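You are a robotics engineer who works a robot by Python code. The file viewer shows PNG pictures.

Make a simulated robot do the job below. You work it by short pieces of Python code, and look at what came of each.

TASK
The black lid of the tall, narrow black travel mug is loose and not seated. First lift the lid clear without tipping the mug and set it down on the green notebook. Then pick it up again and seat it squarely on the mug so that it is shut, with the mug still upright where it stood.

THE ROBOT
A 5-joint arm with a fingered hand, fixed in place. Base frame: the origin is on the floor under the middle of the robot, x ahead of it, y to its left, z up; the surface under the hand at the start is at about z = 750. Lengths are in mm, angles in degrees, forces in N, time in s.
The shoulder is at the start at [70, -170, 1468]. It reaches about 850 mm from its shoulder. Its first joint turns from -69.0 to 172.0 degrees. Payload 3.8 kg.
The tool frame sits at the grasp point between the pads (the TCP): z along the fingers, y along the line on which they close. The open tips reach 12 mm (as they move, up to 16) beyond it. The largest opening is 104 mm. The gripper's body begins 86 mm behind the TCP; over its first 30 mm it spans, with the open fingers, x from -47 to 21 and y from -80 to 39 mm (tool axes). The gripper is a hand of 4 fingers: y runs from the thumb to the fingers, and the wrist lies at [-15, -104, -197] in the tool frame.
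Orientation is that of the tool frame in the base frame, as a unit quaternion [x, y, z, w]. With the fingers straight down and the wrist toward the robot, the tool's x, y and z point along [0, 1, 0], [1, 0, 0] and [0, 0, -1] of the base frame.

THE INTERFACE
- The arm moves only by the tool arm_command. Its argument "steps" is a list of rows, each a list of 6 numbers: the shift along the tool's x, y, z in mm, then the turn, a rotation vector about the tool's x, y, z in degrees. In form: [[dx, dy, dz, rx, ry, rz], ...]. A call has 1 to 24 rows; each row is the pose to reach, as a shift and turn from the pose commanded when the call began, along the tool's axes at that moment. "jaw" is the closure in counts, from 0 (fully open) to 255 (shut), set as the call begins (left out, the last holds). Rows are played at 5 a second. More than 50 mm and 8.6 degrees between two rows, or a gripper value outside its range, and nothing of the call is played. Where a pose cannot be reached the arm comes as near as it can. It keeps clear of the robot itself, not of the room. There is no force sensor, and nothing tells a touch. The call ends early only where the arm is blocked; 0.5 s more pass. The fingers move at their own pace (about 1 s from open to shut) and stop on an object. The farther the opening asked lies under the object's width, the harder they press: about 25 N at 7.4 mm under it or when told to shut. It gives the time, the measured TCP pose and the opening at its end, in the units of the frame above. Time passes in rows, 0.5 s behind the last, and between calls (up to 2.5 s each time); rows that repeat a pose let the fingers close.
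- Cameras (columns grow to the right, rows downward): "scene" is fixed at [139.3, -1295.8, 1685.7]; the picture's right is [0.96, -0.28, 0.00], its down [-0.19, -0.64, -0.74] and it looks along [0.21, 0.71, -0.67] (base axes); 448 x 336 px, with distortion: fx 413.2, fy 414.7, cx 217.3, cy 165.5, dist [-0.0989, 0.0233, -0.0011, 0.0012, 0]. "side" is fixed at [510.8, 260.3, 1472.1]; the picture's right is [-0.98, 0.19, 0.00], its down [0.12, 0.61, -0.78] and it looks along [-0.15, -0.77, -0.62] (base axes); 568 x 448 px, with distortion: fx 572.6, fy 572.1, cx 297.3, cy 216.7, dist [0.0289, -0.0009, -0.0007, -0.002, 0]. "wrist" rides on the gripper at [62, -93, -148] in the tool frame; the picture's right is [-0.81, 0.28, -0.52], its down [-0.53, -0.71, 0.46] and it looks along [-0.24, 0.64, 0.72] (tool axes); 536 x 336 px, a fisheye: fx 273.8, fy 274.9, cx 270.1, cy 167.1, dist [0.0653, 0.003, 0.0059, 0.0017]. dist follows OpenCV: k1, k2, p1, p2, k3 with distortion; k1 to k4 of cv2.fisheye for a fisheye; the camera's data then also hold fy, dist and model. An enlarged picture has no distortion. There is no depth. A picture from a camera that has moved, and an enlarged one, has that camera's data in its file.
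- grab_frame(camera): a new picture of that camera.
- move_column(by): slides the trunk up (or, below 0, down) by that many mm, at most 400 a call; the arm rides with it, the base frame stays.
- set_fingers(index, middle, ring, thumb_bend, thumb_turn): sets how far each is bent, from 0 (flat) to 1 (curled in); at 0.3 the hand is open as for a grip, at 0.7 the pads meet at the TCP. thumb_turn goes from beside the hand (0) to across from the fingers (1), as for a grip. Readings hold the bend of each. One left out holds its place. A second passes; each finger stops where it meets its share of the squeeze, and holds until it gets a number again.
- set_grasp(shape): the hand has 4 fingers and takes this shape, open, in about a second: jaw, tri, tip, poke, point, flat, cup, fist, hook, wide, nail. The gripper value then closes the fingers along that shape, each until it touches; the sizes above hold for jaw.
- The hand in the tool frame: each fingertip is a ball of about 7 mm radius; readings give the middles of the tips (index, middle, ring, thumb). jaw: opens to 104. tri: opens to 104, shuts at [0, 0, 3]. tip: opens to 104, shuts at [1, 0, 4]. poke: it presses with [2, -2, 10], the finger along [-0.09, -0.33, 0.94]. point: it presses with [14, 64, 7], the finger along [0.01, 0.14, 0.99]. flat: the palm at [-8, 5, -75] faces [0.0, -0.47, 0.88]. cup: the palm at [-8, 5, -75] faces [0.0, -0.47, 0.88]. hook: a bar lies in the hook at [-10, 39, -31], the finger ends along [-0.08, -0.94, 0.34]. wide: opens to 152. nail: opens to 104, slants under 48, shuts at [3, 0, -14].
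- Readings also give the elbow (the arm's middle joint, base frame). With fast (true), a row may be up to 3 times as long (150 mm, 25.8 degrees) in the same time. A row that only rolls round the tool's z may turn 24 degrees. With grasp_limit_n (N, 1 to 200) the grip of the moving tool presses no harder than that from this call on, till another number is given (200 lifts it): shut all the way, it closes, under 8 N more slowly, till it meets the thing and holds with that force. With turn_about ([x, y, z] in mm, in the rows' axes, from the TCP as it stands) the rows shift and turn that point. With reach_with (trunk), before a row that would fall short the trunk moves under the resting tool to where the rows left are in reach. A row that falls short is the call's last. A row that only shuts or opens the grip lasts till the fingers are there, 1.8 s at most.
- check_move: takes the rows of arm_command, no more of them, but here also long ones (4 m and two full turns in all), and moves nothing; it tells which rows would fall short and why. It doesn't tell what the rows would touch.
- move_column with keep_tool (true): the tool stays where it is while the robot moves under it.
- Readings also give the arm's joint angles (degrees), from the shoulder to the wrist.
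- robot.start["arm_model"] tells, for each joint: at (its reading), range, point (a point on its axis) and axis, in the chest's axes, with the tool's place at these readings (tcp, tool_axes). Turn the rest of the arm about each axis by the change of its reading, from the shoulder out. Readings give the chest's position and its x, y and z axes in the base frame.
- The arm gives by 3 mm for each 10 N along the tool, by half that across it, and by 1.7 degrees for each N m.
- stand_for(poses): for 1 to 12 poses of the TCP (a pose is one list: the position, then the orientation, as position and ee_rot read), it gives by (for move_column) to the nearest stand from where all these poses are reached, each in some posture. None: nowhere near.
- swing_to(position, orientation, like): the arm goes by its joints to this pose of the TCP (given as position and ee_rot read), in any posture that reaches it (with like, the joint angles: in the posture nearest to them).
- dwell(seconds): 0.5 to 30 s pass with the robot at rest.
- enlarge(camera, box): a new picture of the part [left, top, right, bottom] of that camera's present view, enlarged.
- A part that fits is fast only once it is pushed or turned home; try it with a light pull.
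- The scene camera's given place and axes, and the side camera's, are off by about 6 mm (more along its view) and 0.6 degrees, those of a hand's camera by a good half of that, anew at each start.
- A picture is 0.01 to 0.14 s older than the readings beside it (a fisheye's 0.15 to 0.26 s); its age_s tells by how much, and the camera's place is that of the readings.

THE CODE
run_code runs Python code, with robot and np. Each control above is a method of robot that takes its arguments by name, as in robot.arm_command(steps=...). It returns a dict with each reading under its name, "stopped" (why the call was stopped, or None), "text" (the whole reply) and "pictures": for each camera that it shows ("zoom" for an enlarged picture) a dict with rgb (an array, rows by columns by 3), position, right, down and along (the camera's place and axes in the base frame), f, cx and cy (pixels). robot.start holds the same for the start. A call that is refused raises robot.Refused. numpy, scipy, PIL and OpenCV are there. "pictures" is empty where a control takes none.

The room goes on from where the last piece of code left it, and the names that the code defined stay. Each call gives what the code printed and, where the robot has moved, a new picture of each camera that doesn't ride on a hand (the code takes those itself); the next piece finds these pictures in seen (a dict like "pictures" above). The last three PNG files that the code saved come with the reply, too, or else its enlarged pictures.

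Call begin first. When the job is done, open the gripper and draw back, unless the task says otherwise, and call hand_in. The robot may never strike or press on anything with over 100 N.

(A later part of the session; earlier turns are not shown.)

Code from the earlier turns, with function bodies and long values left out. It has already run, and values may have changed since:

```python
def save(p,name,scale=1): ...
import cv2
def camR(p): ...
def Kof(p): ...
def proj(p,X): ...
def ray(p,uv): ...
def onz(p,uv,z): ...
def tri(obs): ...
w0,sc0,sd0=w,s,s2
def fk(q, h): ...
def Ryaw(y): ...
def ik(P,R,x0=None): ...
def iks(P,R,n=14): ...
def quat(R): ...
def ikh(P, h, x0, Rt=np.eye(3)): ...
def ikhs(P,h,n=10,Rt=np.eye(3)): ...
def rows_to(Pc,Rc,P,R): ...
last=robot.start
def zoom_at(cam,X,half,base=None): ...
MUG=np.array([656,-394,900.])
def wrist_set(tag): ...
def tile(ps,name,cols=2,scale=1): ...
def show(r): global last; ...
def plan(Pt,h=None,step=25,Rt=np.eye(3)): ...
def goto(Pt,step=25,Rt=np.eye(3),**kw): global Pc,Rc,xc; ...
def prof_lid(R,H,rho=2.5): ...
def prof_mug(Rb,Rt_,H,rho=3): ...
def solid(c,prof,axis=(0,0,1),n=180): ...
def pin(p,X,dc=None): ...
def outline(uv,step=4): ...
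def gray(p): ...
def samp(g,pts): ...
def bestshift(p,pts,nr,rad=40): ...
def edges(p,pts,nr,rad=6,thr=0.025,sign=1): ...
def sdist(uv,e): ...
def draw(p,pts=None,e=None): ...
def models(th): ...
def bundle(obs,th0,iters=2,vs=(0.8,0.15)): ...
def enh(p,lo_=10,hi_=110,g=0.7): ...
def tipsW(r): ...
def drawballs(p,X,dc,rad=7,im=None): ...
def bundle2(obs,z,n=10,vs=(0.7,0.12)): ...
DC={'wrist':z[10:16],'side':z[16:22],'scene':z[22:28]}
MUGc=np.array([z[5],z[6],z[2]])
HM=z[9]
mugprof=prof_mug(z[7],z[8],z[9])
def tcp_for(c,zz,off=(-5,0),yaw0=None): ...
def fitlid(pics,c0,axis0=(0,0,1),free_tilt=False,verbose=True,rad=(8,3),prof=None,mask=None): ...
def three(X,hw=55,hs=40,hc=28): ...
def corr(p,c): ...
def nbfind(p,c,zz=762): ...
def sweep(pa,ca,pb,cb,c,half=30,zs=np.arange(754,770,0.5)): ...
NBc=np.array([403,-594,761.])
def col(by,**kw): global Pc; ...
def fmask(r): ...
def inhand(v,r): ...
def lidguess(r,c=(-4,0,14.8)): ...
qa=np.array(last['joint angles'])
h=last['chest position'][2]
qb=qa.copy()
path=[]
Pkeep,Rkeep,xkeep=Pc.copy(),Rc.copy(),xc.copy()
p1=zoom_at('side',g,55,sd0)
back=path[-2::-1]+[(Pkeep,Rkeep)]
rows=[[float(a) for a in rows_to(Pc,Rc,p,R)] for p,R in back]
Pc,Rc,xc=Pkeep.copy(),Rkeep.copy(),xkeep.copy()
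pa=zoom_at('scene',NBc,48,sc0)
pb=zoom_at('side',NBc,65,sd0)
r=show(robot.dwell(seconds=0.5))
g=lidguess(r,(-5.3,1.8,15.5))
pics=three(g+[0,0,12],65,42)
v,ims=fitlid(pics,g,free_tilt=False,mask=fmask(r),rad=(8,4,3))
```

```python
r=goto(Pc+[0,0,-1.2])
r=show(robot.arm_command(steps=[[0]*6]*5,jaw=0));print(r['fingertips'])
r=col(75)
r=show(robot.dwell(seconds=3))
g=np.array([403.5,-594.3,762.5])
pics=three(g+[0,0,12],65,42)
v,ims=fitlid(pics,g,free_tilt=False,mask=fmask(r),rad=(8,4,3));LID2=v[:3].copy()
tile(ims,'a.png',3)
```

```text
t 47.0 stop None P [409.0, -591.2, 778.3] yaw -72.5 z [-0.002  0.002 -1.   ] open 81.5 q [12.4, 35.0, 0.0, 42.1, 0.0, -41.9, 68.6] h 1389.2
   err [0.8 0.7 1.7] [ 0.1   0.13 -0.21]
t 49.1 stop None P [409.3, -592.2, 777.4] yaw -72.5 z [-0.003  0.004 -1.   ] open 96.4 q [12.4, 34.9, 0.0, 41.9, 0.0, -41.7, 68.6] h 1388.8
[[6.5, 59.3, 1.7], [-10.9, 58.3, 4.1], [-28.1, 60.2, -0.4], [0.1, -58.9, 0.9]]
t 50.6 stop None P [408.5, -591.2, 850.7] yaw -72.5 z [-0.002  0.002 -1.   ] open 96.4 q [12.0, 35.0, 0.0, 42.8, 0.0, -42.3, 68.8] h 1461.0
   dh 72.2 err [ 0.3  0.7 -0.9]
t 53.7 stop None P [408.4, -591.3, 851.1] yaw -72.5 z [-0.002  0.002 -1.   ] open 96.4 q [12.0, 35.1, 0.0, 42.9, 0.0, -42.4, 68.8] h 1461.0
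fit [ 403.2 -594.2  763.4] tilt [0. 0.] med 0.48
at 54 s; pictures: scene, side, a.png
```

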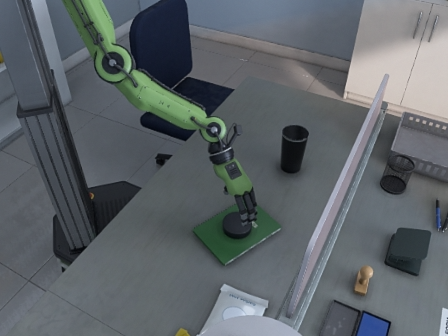

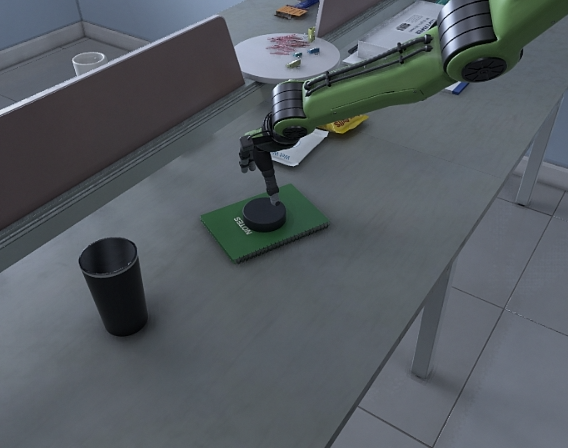

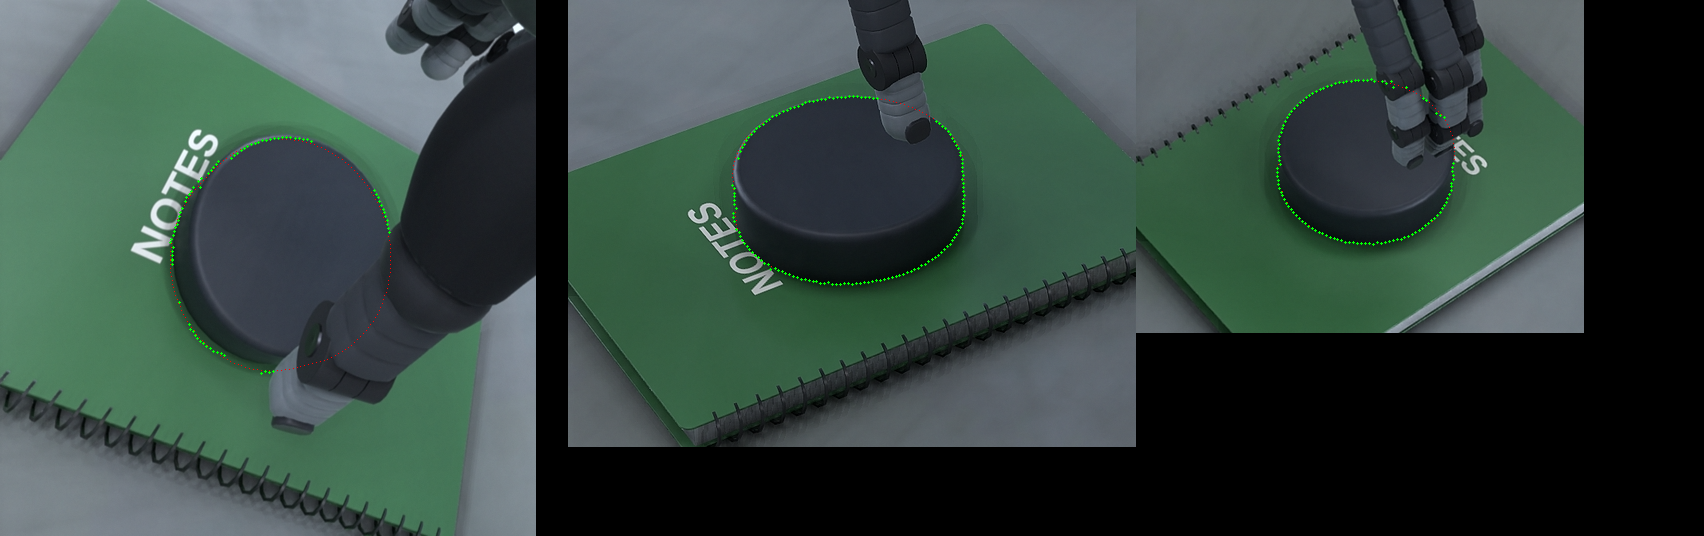

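```python
r=col(-45)
Pt=tcp_for(LID2,Pc[2],(-5,0.5));print(Pt,Pc)
r=goto(Pt)
r=col(778.6-Pc[2])
r=show(robot.dwell(seconds=0.5))
print(tipsW(r).round(1))
```

```text
t 57.2 stop None P [409.2, -591.7, 806.4] yaw -72.5 z [-0.002  0.002 -1.   ] open 96.4 q [12.2, 35.0, 0.0, 42.5, 0.0, -42.1, 68.7] h 1418.1
   dh -42.9 err [ 1.   0.2 -0.2]
[ 407.85871119 -592.25922172  806.6       ] [ 408.20912078 -591.88456608  806.6       ]
t 57.7 stop None P [409.1, -591.7, 806.1] yaw -72.5 z [-0.003  0.004 -1.   ] open 96.4 q [12.2, 35.0, 0.0, 42.4, 0.0, -42.1, 68.7] h 1418.1
   err [ 1.2  0.6 -0.5] [ 0.21  0.15 -0.01]
t 58.8 stop None P [408.9, -591.5, 779.0] yaw -72.5 z [-0.003  0.004 -1.   ] open 96.4 q [12.4, 35.0, 0.0, 42.0, 0.0, -41.8, 68.6] h 1389.4
   dh -28.7 err [1.  0.8 0.4]
t 59.4 stop None P [408.9, -591.5, 778.7] yaw -72.5 z [-0.003  0.004 -1.   ] open 96.4 q [12.4, 35.0, 0.0, 42.0, 0.0, -41.7, 68.6] h 1389.4
[[ 432.9 -646.1  776.7]
 [ 416.  -650.4  774.4]
 [ 400.2 -657.4  778.9]
 [ 391.3 -535.3  778.1]]
at 59 s; pictures: scene, side
```

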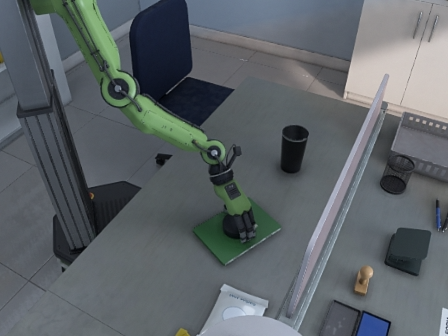

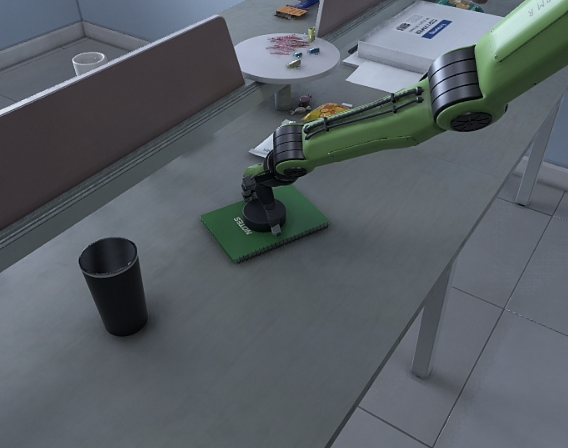

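```python
r=show(robot.arm_command(steps=[[0]*6]*4,jaw=255,grasp_limit_n=12));print(r['fingertips'],r['bend'])
r=show(robot.dwell(seconds=0.6));print(r['fingertips'],r['bend'])
r=col(15)
r=col(65)
r=show(robot.dwell(seconds=0.5));print(r['fingertips'],r['bend'])
g=lidguess(r,(-5.5,1,15.3))
pics=three(g+[0,0,12],65,42)
v,ims=fitlid(pics,g,free_tilt=True,mask=fmask(r),rad=(10,5,3));inhand(v,r)
tile(ims,'a.png',3)
```

```text
t 63.2 stop None P [408.9, -591.6, 778.7] yaw -72.5 z [-0.003  0.004 -1.   ] open 76.2 q [12.4, 35.0, 0.0, 41.9, 0.0, -41.7, 68.6] h 1389.4
[[6.1, 44.5, 3.8], [-11.8, 46.3, 4.0], [-27.7, 40.4, 0.1], [0.3, -45.7, 2.8]] [0.42, 0.4, 0.44, 0.41, 0.99]
t 63.8 stop None P [409.0, -591.6, 778.6] yaw -72.5 z [-0.003  0.004 -1.   ] open 75.9 q [12.4, 34.9, 0.0, 41.9, 0.0, -41.7, 68.6] h 1389.4
[[6.1, 44.5, 3.8], [-11.8, 46.3, 4.0], [-27.7, 40.4, 0.1], [0.3, -45.7, 2.8]] [0.42, 0.4, 0.44, 0.41, 0.99]
t 64.8 stop None P [407.8, -591.0, 792.8] yaw -72.5 z [-0.002  0.002 -1.   ] open 76.0 q [12.0, 35.1, 0.0, 43.0, 0.0, -42.4, 68.8] h 1403.7
   dh 14.3 err [-0.1  1.3 -0.8]
t 66.1 stop None P [408.8, -590.8, 857.3] yaw -72.5 z [-0.002  0.002 -1.   ] open 76.0 q [12.0, 35.1, 0.0, 42.8, 0.0, -42.2, 68.9] h 1468.9
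   dh 65.2 err [ 0.9  1.5 -1.3]
t 66.6 stop None P [408.7, -591.0, 857.7] yaw -72.5 z [-0.002  0.002 -1.   ] open 76.0 q [11.9, 35.1, 0.0, 42.9, 0.0, -42.3, 68.9] h 1468.9
[[6.1, 44.5, 3.8], [-11.8, 46.3, 4.0], [-27.7, 40.4, 0.1], [0.3, -45.7, 2.8]] [0.42, 0.4, 0.44, 0.41, 0.99]
fit [ 401.6 -593.8  843. ] tilt [-0.62  2.83] med 0.72
in hand: base centre [-7.6  0.6 14.7] axis [ 0.003 -0.053 -0.999]
at 67 s; pictures: scene, side, a.png
```

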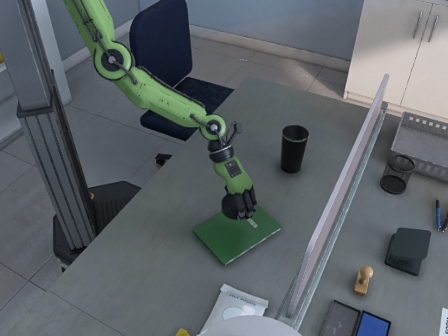

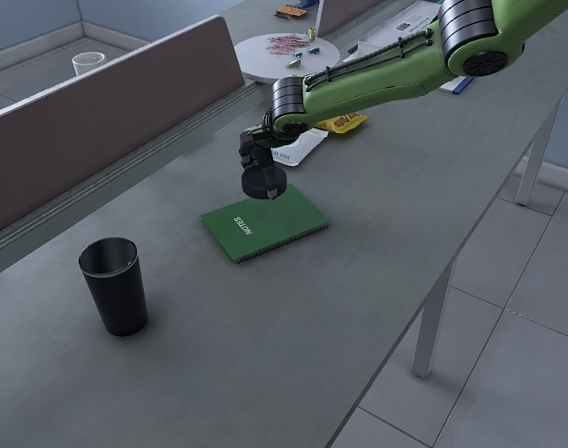

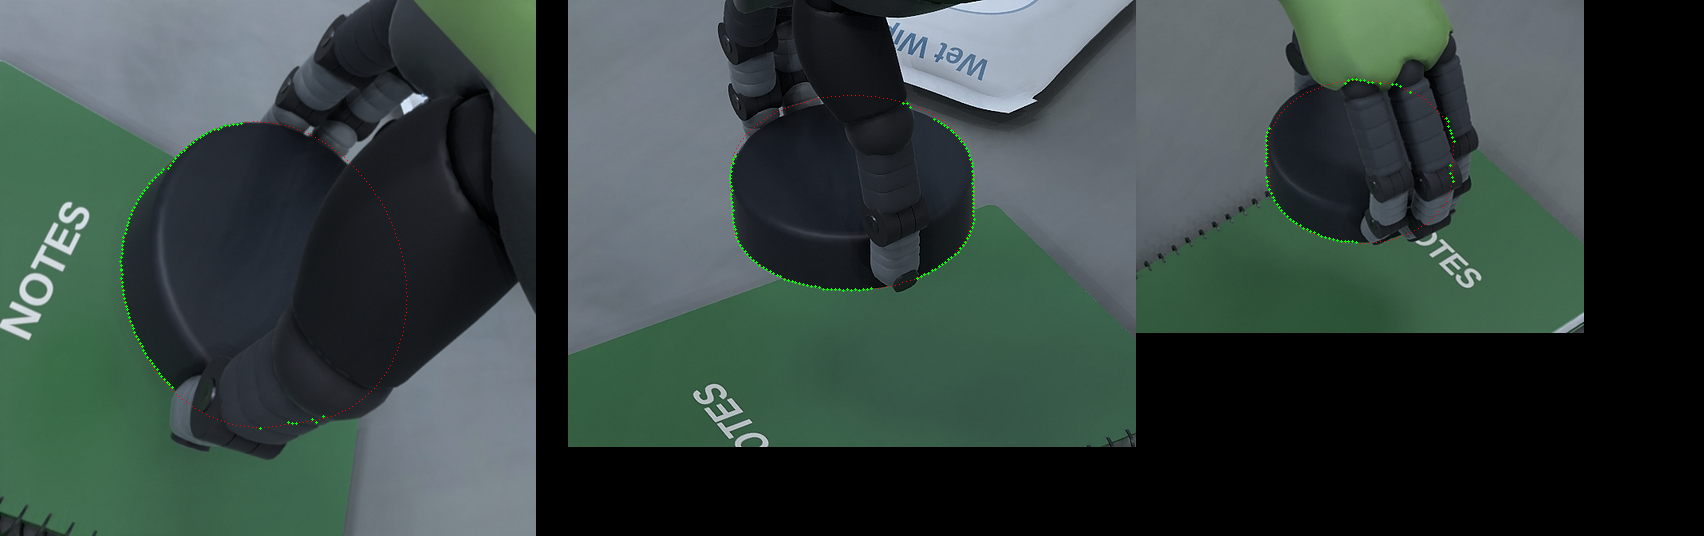

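```python
r=goto([440,-430,890],step=18)
r=goto([500,-385,965],step=18)
r=goto(tcp_for(MUGc,970,(-6.5,0.5)),step=15)
r=show(robot.dwell(seconds=0.6));print(r['fingertips'])
g=lidguess(r,(-6.5,0.6,15))
pics=three(g+[0,0,12],65,42)
v,ims=fitlid(pics[1:],g,free_tilt=True,mask=fmask(r),rad=(10,5,3));inhand(v,r)
v3,ims3=fitlid(pics,v[:3],axis0=(v[3],v[4],1),free_tilt=True,mask=fmask(r),rad=(8,4,3));inhand(v3,r)
pm=[('side',zoom_at('side',MUG-[0,0,70],65,sd0)),('scene',zoom_at('scene',MUG-[0,0,70],36,sc0))]
vm,ims2=fitlid(pm,MUGc,prof=mugprof)
tile([ims3[0]]+ims+ims2,'a.png',3)
```

```text
t 69.2 stop None P [439.6, -431.0, 889.9] yaw -44.5 z [-0.003  0.003 -1.   ] open 75.9 q [-3.0, 28.4, 0.0, 80.5, 0.0, -52.5, 52.4] h 1468.9
   err [-0.4 -1.  -0.1] [ 0.17  0.19 -0.16]
t 70.8 stop None P [499.9, -385.0, 965.5] yaw -41.0 z [ 0.  0. -1.] open 75.7 q [5.1, 25.3, 0.0, 89.8, 0.0, -67.3, 44.9] h 1468.9
   err [-0.1  0.   0.5] [0.   0.   0.03]
t 73.5 stop None P [663.7, -386.7, 970.0] yaw -30.5 z [-0.004 -0.    -1.   ] open 75.6 q [39.9, 17.9, 0.0, 39.5, 0.0, -46.3, 23.1] h 1468.9
   err [1.7 2.  0. ] [-0.01  0.26  0.29]
t 74.1 stop None P [661.8, -389.1, 970.1] yaw -30.5 z [-0.004 -0.    -1.   ] open 75.6 q [39.7, 18.0, 0.0, 39.7, 0.0, -46.4, 23.2] h 1468.9
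[[6.0, 42.8, 4.8], [-11.8, 46.3, 4.0], [-27.3, 40.5, -0.1], [0.3, -45.7, 2.8]]
fit [ 657.3 -393.7  953.2] tilt [ 0.02 -0.05] med 0.21
in hand: base centre [-6.2 -1.4 17. ] axis [-0.003 -0.003 -1.   ]
fit [ 657.3 -393.7  953.2] tilt [ 0.02 -0.06] med 0.22
in hand: base centre [-6.2 -1.5 16.9] axis [-0.003 -0.003 -1.   ]
fit [ 659.1 -394.4  750.6] tilt [0. 0.] med 0.26
at 74 s; pictures: scene, side, a.png
```

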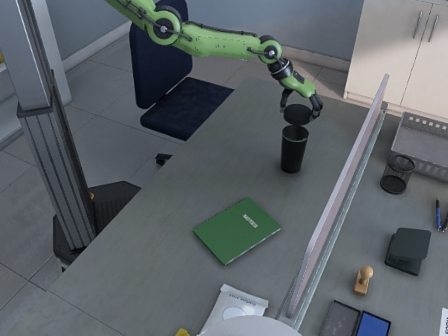

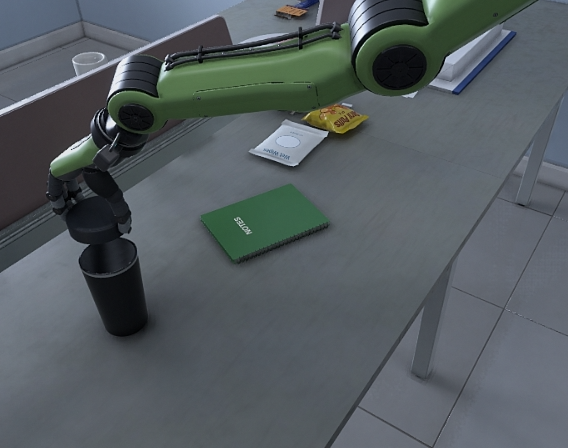

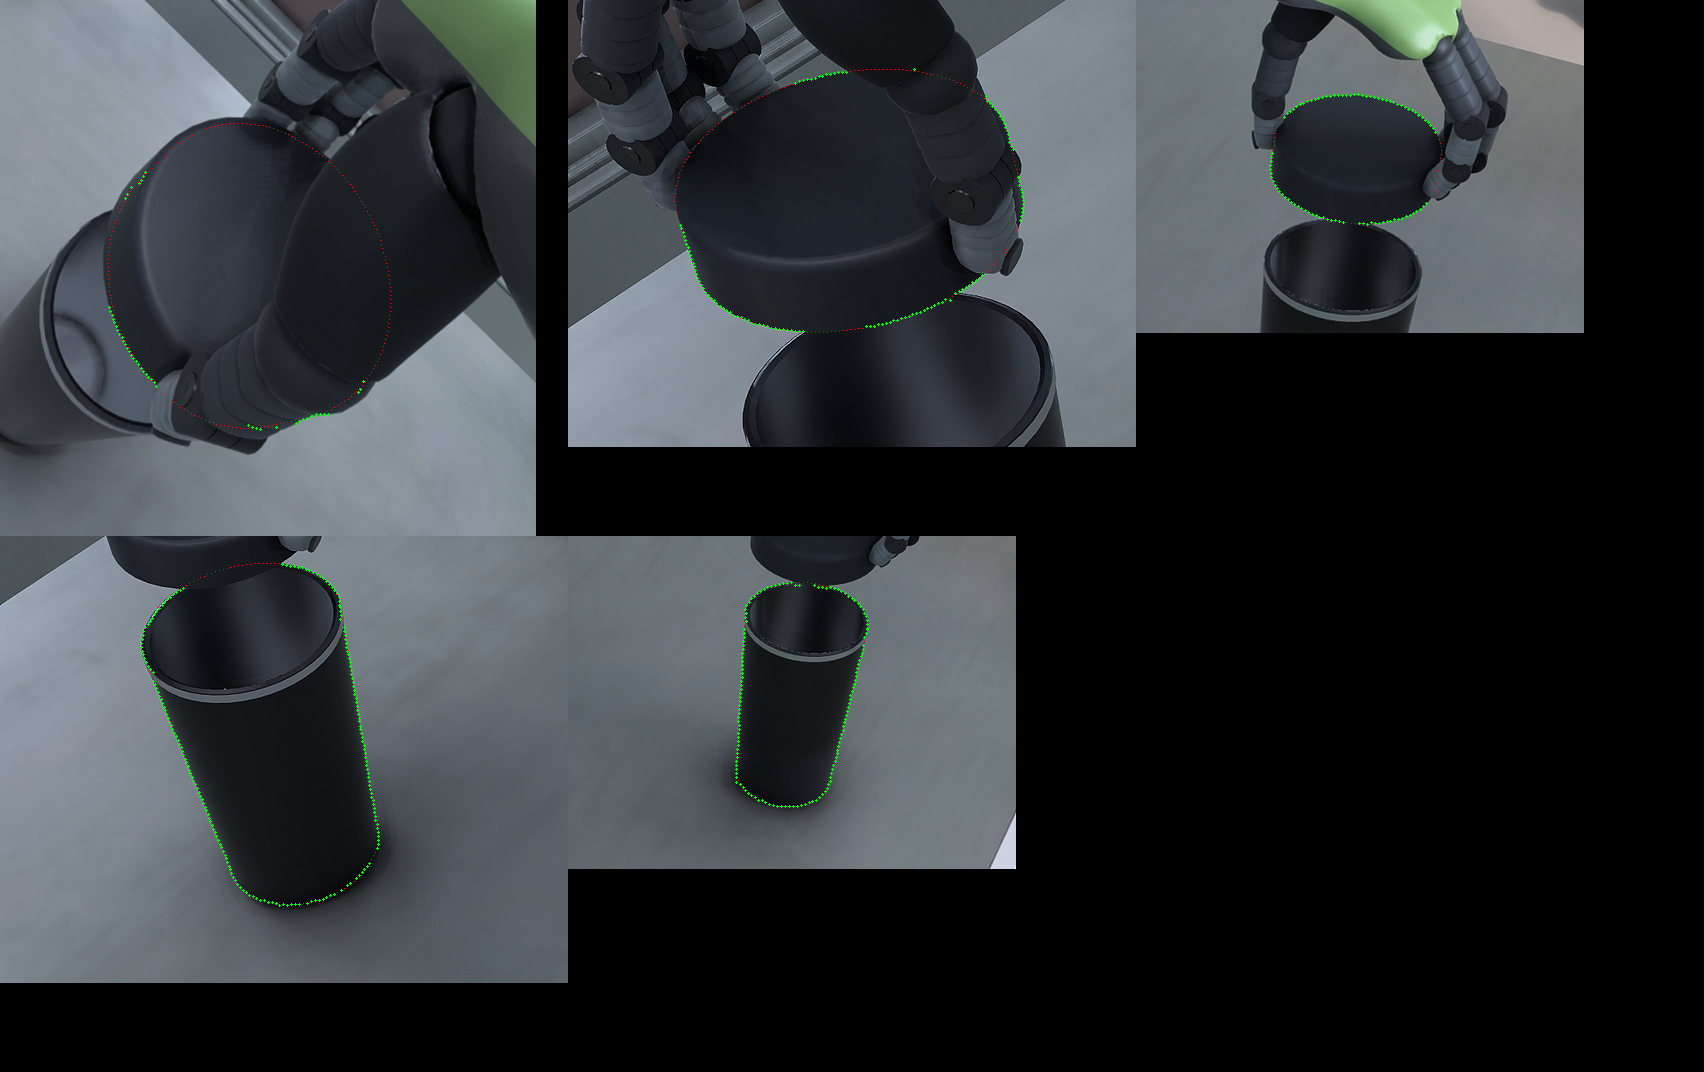

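```python
r=goto(Pc+[1.8,-0.7,0])
r=col(-47)
r=show(robot.dwell(seconds=0.6))
def measure(g,free=True):
    pics=[('side',zoom_at('side',g+[0,0,8],42,sd0)),('scene',zoom_at('scene',g+[0,0,8],28,sc0))]
    v,ims=fitlid(pics,g,free_tilt=free,mask=fmask(last),rad=(7,4,3))
    print('offset from mug axis',(v[:2]-vm[:2]).round(1),'gap %.1f'%(v[2]-vm[2]-HM))
    return v,ims,pics
v,ims,pics=measure(np.array([659.1,-394.4,906.2]));inhand(v,r)
tile(ims+[enh(p,5,130) for c,p in pics],'a.png',2)
```

```text
t 74.6 stop None P [665.0, -388.1, 969.4] yaw -30.5 z [-0.004 -0.    -1.   ] open 75.6 q [40.4, 18.0, 0.0, 38.6, 0.0, -46.0, 23.0] h 1468.9
   err [ 1.2  1.3 -0.6] [-0.01  0.26  0.19]
t 75.7 stop None P [663.0, -389.1, 923.0] yaw -30.6 z [-0.004 -0.    -1.   ] open 75.7 q [40.2, 18.0, 0.0, 39.1, 0.0, -46.2, 23.0] h 1421.5
   dh -47.4 err [-0.8  0.3  0. ]
t 76.3 stop None P [663.0, -389.1, 922.6] yaw -30.6 z [-0.004 -0.    -1.   ] open 75.6 q [40.3, 18.0, 0.0, 39.0, 0.0, -46.1, 23.0] h 1421.6
fit [ 658.6 -395.   907.2] tilt [-0.05 -0.03] med 0.24
offset from mug axis [-0.5 -0.5] gap 12.8
in hand: base centre [-7.3 -0.8 15.5] axis [-0.003 -0.004 -1.   ]
at 76 s; pictures: scene, side, a.png
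```

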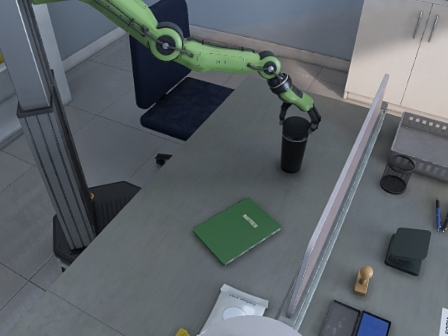

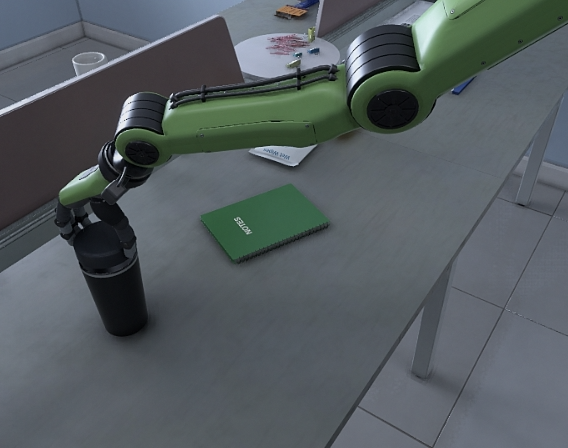

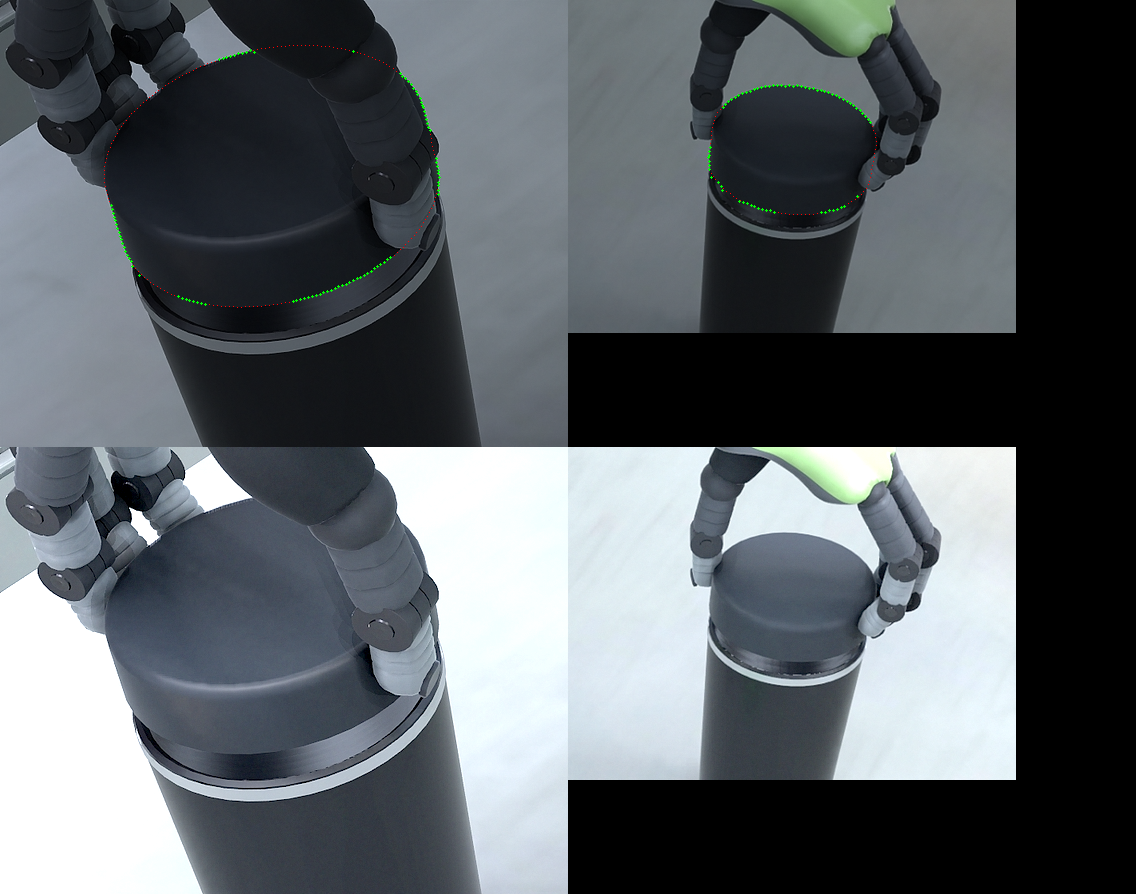

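```python
r=goto(Pc+[0.4,0.4,0])
r=col(-9.5)
r=show(robot.dwell(seconds=0.6))
v,ims,pics=measure(np.array([659.1,-394.4,897.5]));inhand(v,r)
tile(ims+[enh(p,5,130) for c,p in pics],'a.png',2)
```

```text
t 76.7 stop None P [662.7, -387.5, 921.8] yaw -30.5 z [-0.003  0.001 -1.   ] open 75.6 q [40.3, 17.9, 0.0, 38.8, 0.0, -46.1, 23.0] h 1421.6
   err [-1.5  1.5 -1.2] [0.04 0.16 0.19]
t 77.6 stop None P [663.0, -388.4, 913.5] yaw -30.5 z [-0.003  0.001 -1.   ] open 75.6 q [40.4, 17.9, 0.0, 38.5, 0.0, -45.8, 23.0] h 1412.0
   dh -9.6 err [-1.2  0.6  0. ]
t 78.2 stop None P [663.0, -388.5, 913.4] yaw -30.5 z [-0.003  0.001 -1.   ] open 75.6 q [40.4, 17.9, 0.0, 38.5, 0.0, -45.8, 23.0] h 1412.0
fit [ 659.1 -394.8  896.8] tilt [-1.   -1.31] med 0.39
offset from mug axis [-0.  -0.4] gap 2.5
in hand: base centre [-7.4 -0.1 16.6] axis [-0.029 -0.006 -1.   ]
at 78 s; pictures: scene, side, a.png
```

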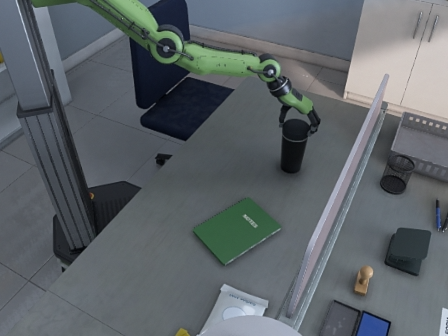

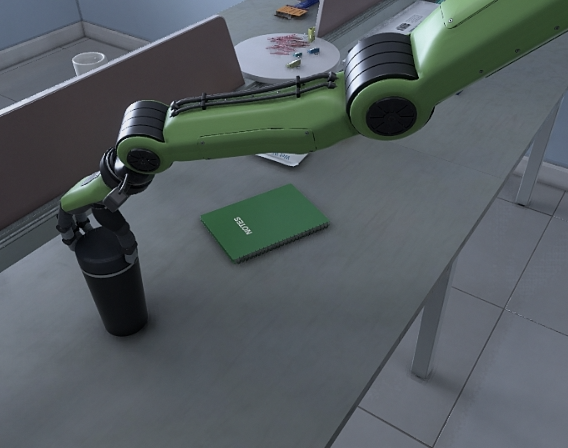

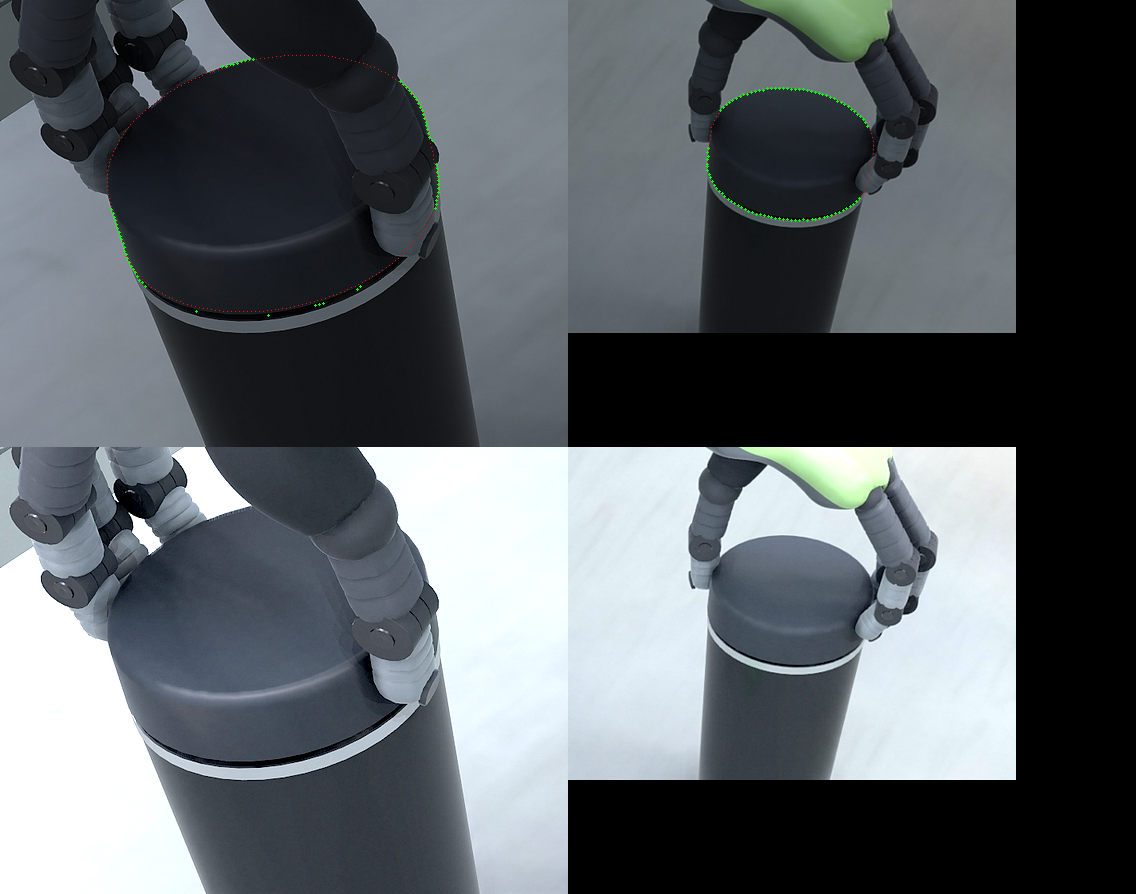

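```python
def look(name='a.png'):
    pics=[('side',zoom_at('side',[659,-394.4,900],38,sd0)),('scene',zoom_at('scene',[659,-394.4,900],28,sc0))]
    return pics
seq=[look()]
r=col(-3.5);r=show(robot.dwell(seconds=0.5));seq.append(look())
r=col(-2.5);r=show(robot.dwell(seconds=0.5));seq.append(look());print(r['fingertips'])
tile([enh(s_[0][1],5,130) for s_ in seq]+[enh(s_[1][1],5,130) for s_ in seq],'a.png',3)
```

```text
t 79.0 stop None P [663.9, -387.6, 909.5] yaw -30.5 z [-0.003  0.001 -1.   ] open 75.4 q [40.6, 17.9, 0.0, 38.4, 0.0, -45.8, 22.9] h 1408.4
   dh -3.6 err [-0.3  1.4 -0.5]
t 79.5 stop None P [663.9, -387.5, 909.5] yaw -30.5 z [-0.003  0.001 -1.   ] open 75.4 q [40.5, 17.9, 0.0, 38.4, 0.0, -45.8, 23.0] h 1408.4
t 80.2 stop None P [664.3, -387.5, 909.1] yaw -30.6 z [ 0.002  0.001 -1.   ] open 74.8 q [40.4, 18.0, 0.0, 39.2, 0.0, -46.2, 23.0] h 1405.9
   dh -2.5 err [0.1 1.5 1.6]
t 80.7 stop None P [664.3, -387.6, 909.1] yaw -30.6 z [-0.001  0.002 -1.   ] open 74.8 q [40.4, 18.0, 0.0, 39.0, 0.0, -46.2, 23.0] h 1406.1
[[6.0, 42.8, 4.8], [-10.7, 45.3, 4.3], [-27.5, 39.9, -0.5], [0.0, -46.9, 3.1]]
at 81 s; pictures: scene, side, a.png
```

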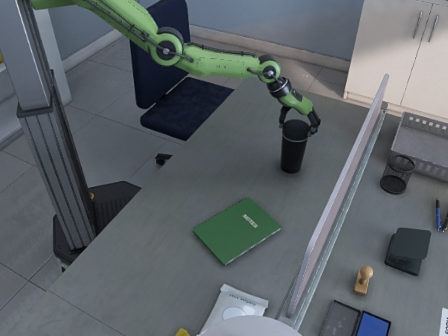

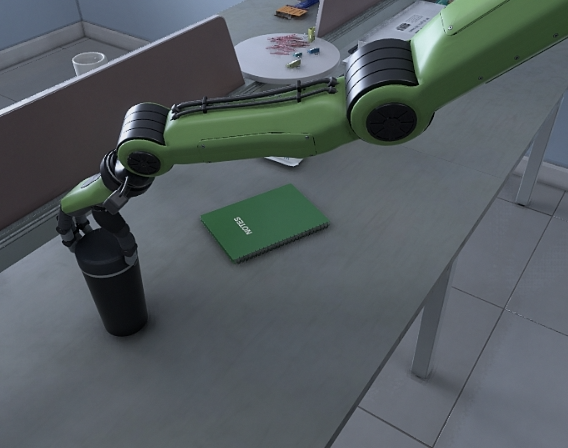

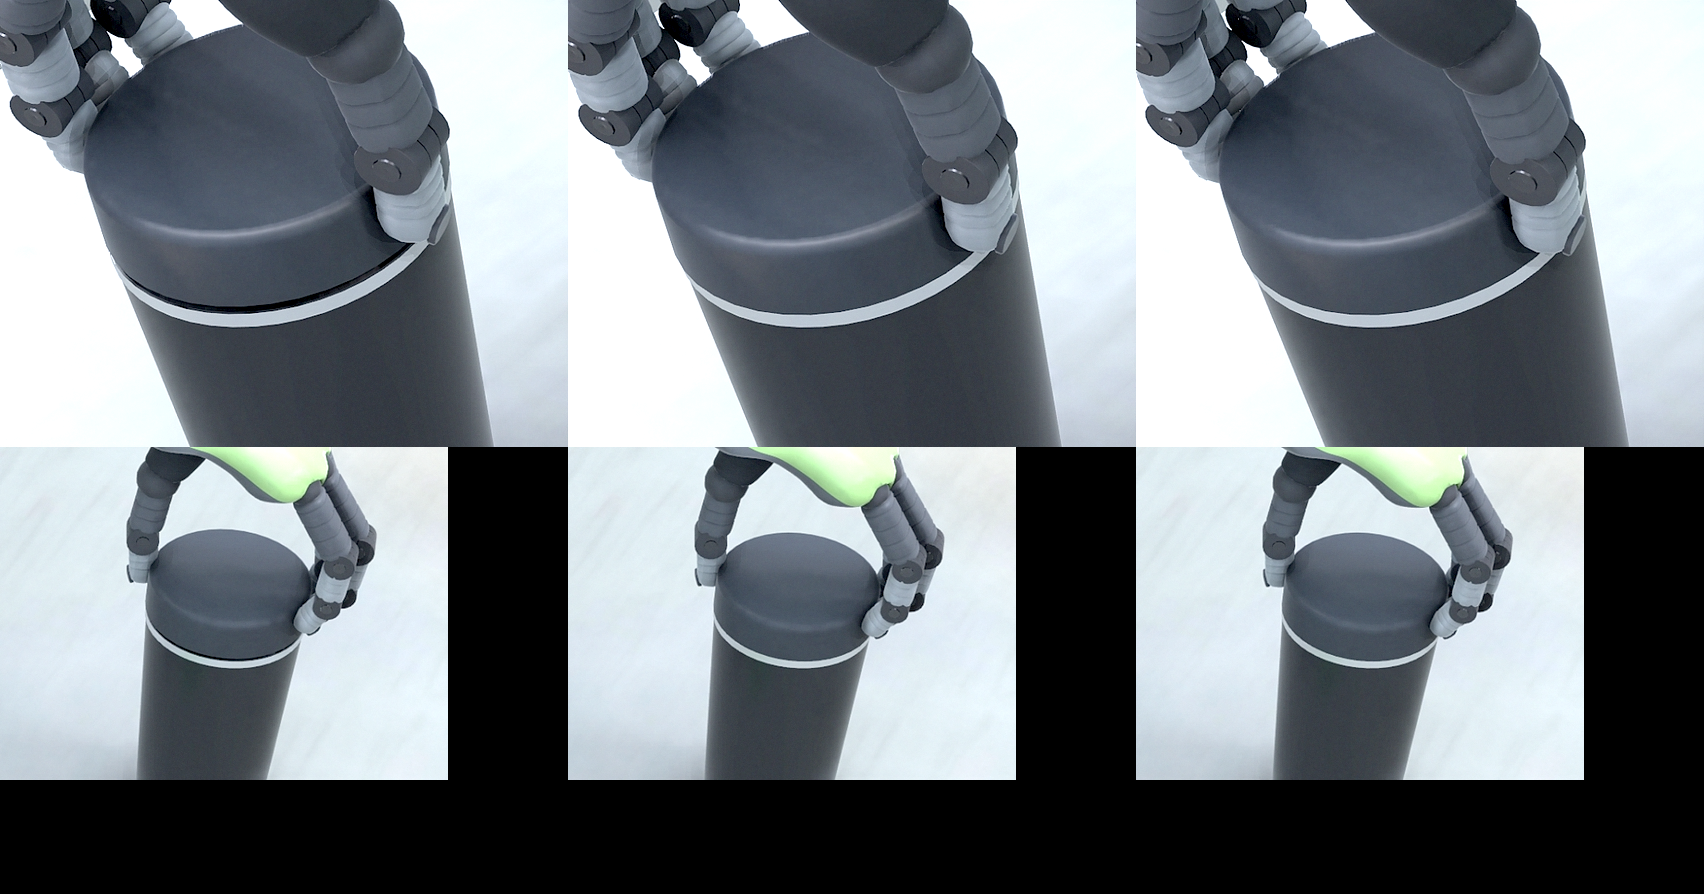

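```python
r=col(-3);r=show(robot.dwell(seconds=0.8));s1=look();print(r['fingertips'])
r=col(5)
r=show(robot.arm_command(steps=[[0]*6]*5,jaw=0));print(r['fingertips'])
s2_=look()
r=col(60)
r=show(robot.dwell(seconds=0.8))
v,ims,pics=measure(np.array([659.1,-394.4,894.4]),free=False)
s3=look()
seq=[s1,s2_,s3]
tile([enh(s_[0][1],5,130) for s_ in seq]+[enh(s_[1][1],5,130) for s_ in seq],'a.png',3)
tile(ims,'b.png')
```

```text
t 81.3 stop None P [664.7, -388.1, 909.2] yaw -30.6 z [ 0.003  0.002 -1.   ] open 74.5 q [40.7, 18.0, 0.0, 38.3, 0.0, -45.6, 22.9] h 1405.3
   dh -0.8 err [0.5 0.9 4.7]
t 82.1 stop None P [664.7, -388.0, 909.2] yaw -30.6 z [ 0.003  0.002 -1.   ] open 74.5 q [40.7, 18.0, 0.0, 38.4, 0.0, -45.6, 22.9] h 1405.2
[[6.0, 42.8, 4.8], [-10.7, 45.3, 4.3], [-27.5, 39.9, -0.5], [0.0, -46.9, 3.1]]
t 82.7 stop None P [664.7, -387.9, 910.3] yaw -30.7 z [-0.003  0.001 -1.   ] open 74.5 q [40.2, 18.0, 0.0, 39.8, 0.0, -46.7, 23.1] h 1405.7
   dh 0.5 err [0.5 1.1 0.8]
t 88.7 stop None P [664.4, -388.3, 909.5] yaw -30.7 z [-0.003  0.001 -1.   ] open 99.3 q [40.2, 18.0, 0.0, 39.5, 0.0, -46.4, 23.1] h 1405.8
[[5.8, 58.9, 3.2], [-11.7, 59.4, 4.8], [-27.9, 59.6, 1.4], [0.7, -60.8, 2.5]]
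t 90.0 stop None P [665.3, -387.0, 969.6] yaw -30.7 z [-0.003  0.001 -1.   ] open 99.3 q [40.4, 17.9, 0.0, 38.7, 0.0, -45.8, 23.0] h 1468.0
   dh 62.2 err [1.1 2.  0.1]
t 90.8 stop None P [665.2, -387.3, 969.3] yaw -30.7 z [-0.003  0.001 -1.   ] open 99.3 q [40.4, 17.9, 0.0, 38.6, 0.0, -45.8, 23.0] h 1467.9
fit [ 659.3 -393.9  894.9] tilt [0. 0.] med 0.25
offset from mug axis [0.2 0.6] gap 0.5
at 91 s; pictures: scene, side, a.png, b.png
```

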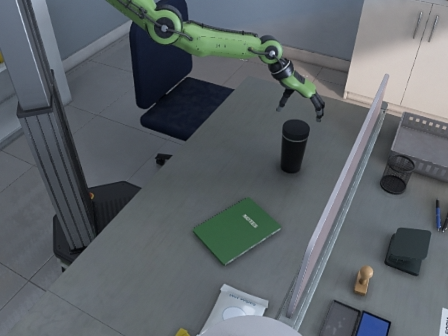

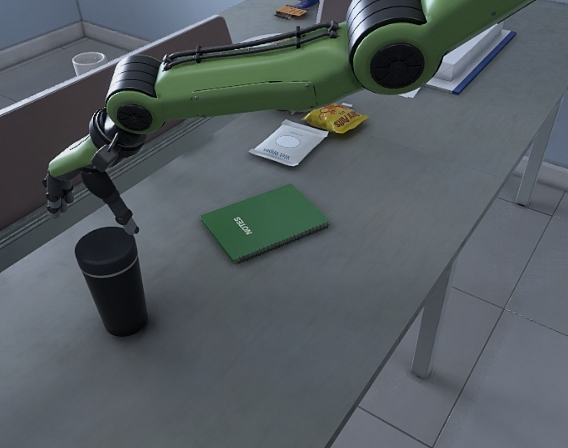

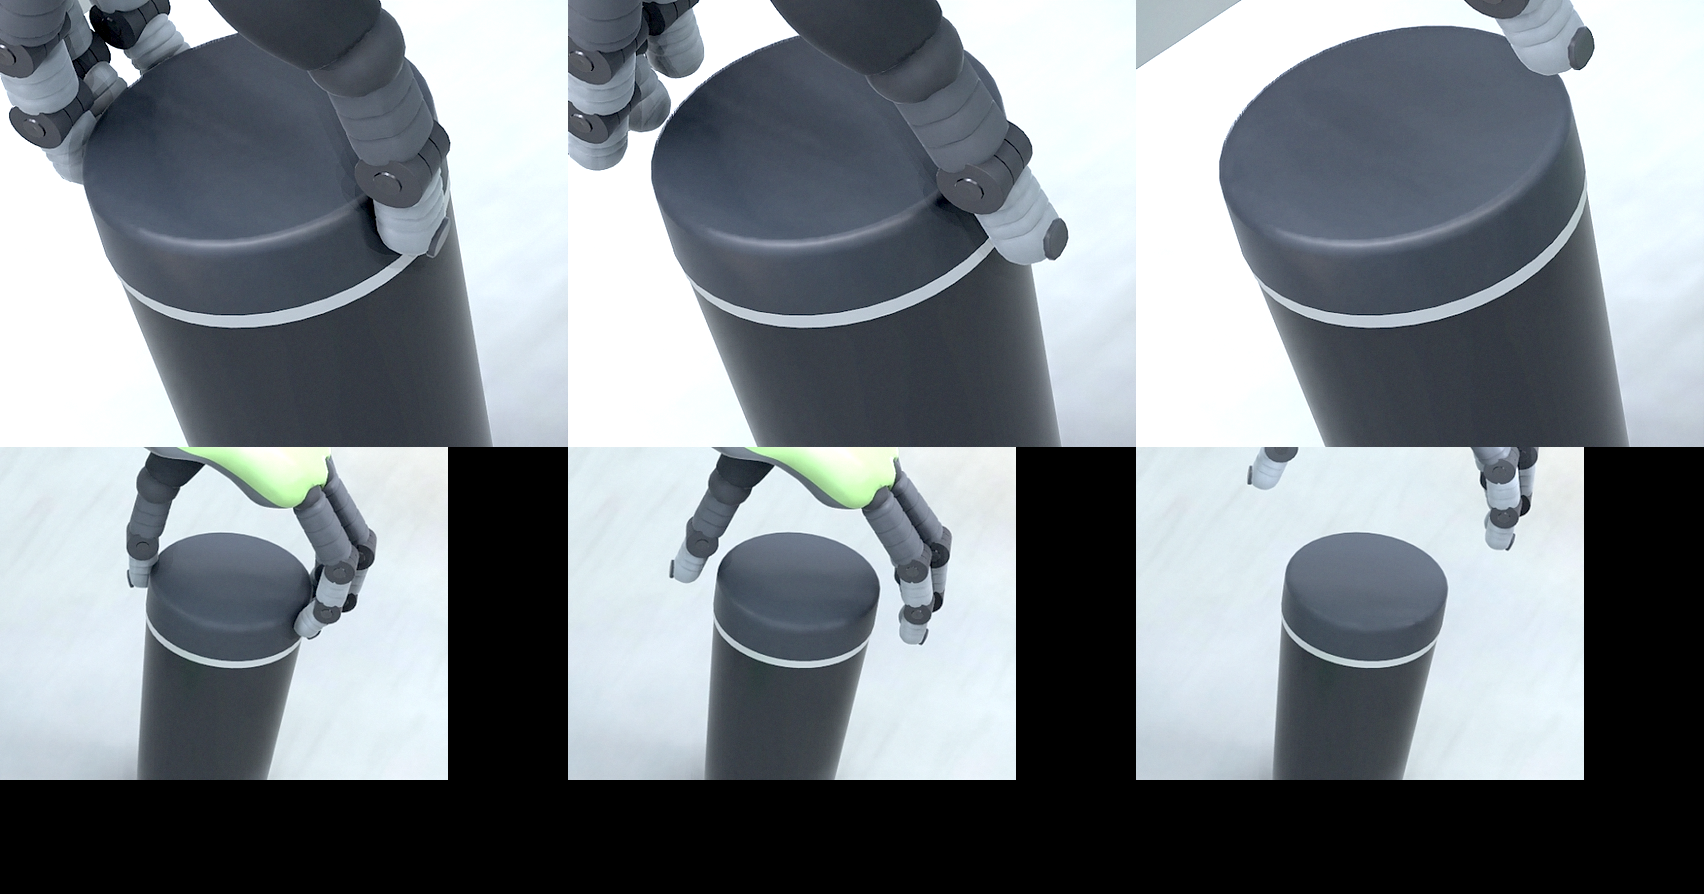

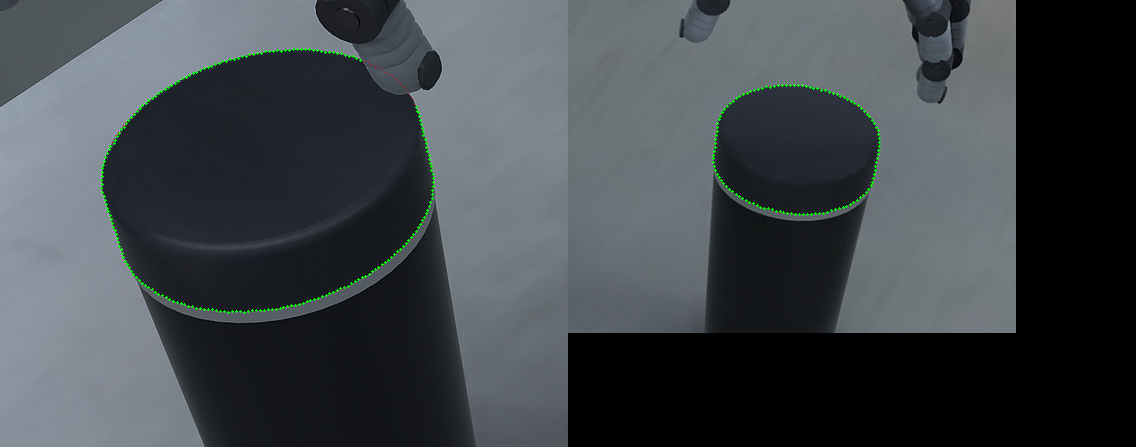

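```python
r=show(robot.set_grasp(shape='poke'));print(r['fingertips'],r['bend'])
r=show(robot.dwell(seconds=0.8));print(r['fingertips'],r['bend'])
ft=np.array(r['fingertips']);k=int(ft[:,2].argmax());print(k,ft[k])
r=goto(tcp_for([659.1,-394.4],Pc[2],(ft[k,0],ft[k,1])))
r=col(-36)
r=show(robot.dwell(seconds=0.6));T=tipsW(r);print(T.round(1))
pics=[('side',zoom_at('side',[659,-394.4,925],45,sd0)),('scene',zoom_at('scene',[659,-394.4,925],28,sc0))]
ims=[]
for c,p in pics:
    im=drawballs(p,T,DC[c],im=enh(p,5,130));uv=pin(p,np.array([[659.2,-394.1,916.3]]),DC[c])[0]
    cv2.drawMarker(im,(int(uv[0]),int(uv[1])),(0,255,0),cv2.MARKER_CROSS,10);ims.append(im)
tile(ims,'a.png',2,1.3)
```

```text
t 92.4 stop None P [665.3, -387.3, 969.8] yaw -30.7 z [-0.003  0.001 -1.   ] open 0.1 q [40.4, 17.9, 0.0, 38.7, 0.0, -45.8, 23.0] h 1467.9
[[2.6, -4.5, 1.3], [-8.9, -3.4, -43.7], [-24.4, -7.3, -51.7], [16.7, 4.1, -36.5]] [0.72, 0.91, 0.93, 1.0, 0.86]
t 93.2 stop None P [665.4, -387.3, 969.6] yaw -30.7 z [-0.003  0.001 -1.   ] open 0.1 q [40.4, 17.9, 0.0, 38.6, 0.0, -45.8, 23.0] h 1467.9
[[3.5, -1.0, 3.3], [-8.8, -3.9, -46.5], [-25.0, -6.8, -55.1], [9.2, -1.8, -38.2]] [0.71, 0.93, 0.95, 1.0, 0.97]
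0 [ 3.5 -1.   3.3]
t 93.9 stop None P [658.6, -397.6, 968.7] yaw -31.9 z [-0.001  0.002 -1.   ] open 0.1 q [39.3, 18.7, 0.0, 40.1, 0.0, -46.6, 24.3] h 1467.9
   err [ 0.5  0.3 -0.8] [0.1  0.06 0.25]
t 95.0 stop None P [658.3, -397.0, 933.6] yaw -32.0 z [ 0.  0. -1.] open 0.1 q [39.2, 18.8, 0.0, 40.4, 0.0, -46.7, 24.3] h 1432.1
   dh -35.8 err [0.2 0.9 0.1]
t 95.6 stop None P [658.5, -397.1, 933.2] yaw -32.0 z [ 0.  0. -1.] open 0.1 q [39.2, 18.8, 0.0, 40.4, 0.0, -46.7, 24.3] h 1432.1
[[ 660.3 -394.7  930.6]
 [ 650.5 -402.5  979.7]
 [ 639.5 -414.7  988.3]
 [ 659.  -390.5  974. ]]
at 96 s; pictures: scene, side, a.png
```

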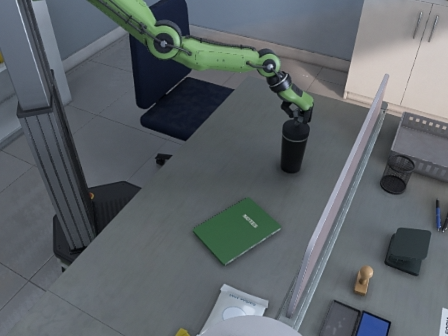

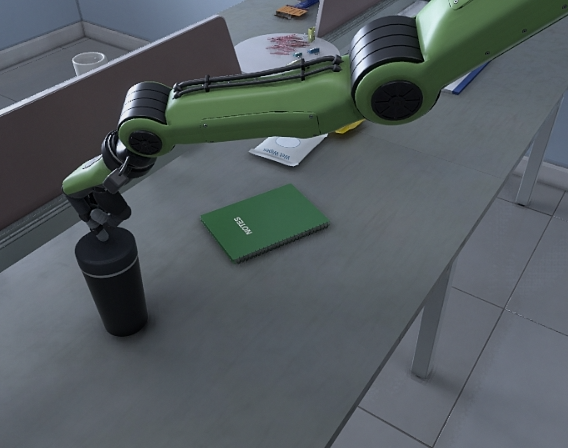

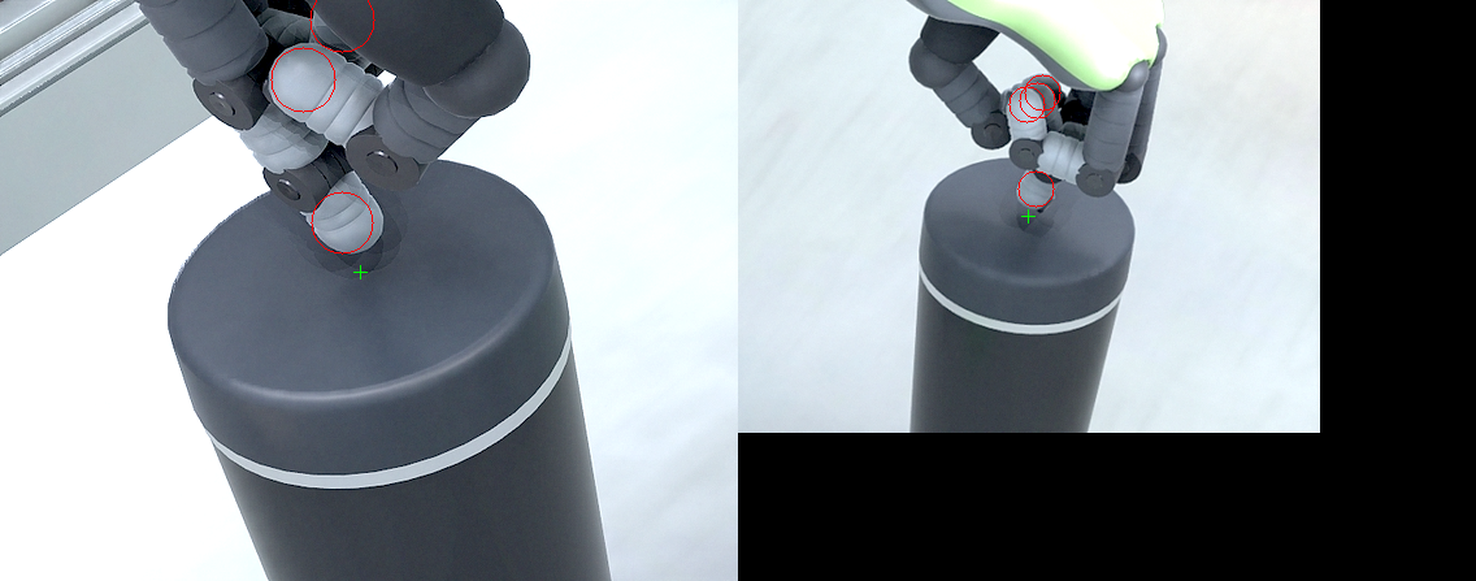

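```python
def push(dz,step=1.5,hold=2):
    global Pc
    n=max(1,int(np.ceil(abs(dz)/step)))
    rows=[[0,0,float(dz*(i+1)/n),0,0,0] for i in range(n)];rows+=[rows[-1]]*hold
    r=show(robot.arm_command(steps=rows));Pc=Pc+Rc[:,2]*dz
    print('   cmd z %.1f lag %.1f'%(Pc[2],r['position'][2]-Pc[2]),'tip',r['fingertips'][0],tipsW(r)[0].round(1),r['bend'][0])
    return r
seq=[]
for dz in (7,2.5,2.5):
    r=push(dz);seq.append(look())
tile([enh(s_[0][1],5,130) for s_ in seq]+[enh(s_[1][1],5,130) for s_ in seq],'a.png',3)
```

```text
t 97.5 stop None P [657.6, -397.1, 927.8] yaw -31.8 z [ 0.  0. -1.] open 0.1 q [39.7, 18.6, 0.0, 38.2, 0.0, -44.9, 24.2] h 1432.2
   cmd z 926.5 lag 1.3 tip [1.5, -0.5, 3.2] [ 658.  -395.6  924.6] 0.71
t 98.8 stop None P [658.1, -397.3, 927.8] yaw -31.8 z [ 0.004  0.    -1.   ] open 0.1 q [40.0, 18.6, 0.0, 37.4, 0.0, -44.3, 24.1] h 1431.5
   cmd z 924.0 lag 3.8 tip [1.5, -0.5, 3.2] [ 658.5 -395.8  924.6] 0.71
t 99.7 stop None P [659.9, -396.6, 926.9] yaw -31.8 z [ 0.007 -0.001 -1.   ] open 0.1 q [40.6, 18.5, 0.0, 36.3, 0.0, -43.5, 24.0] h 1431.8
   cmd z 921.5 lag 5.4 tip [3.0, -1.4, 2.5] [ 660.3 -393.3  924.4] 0.71
at 100 s; pictures: scene, side, a.png
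```

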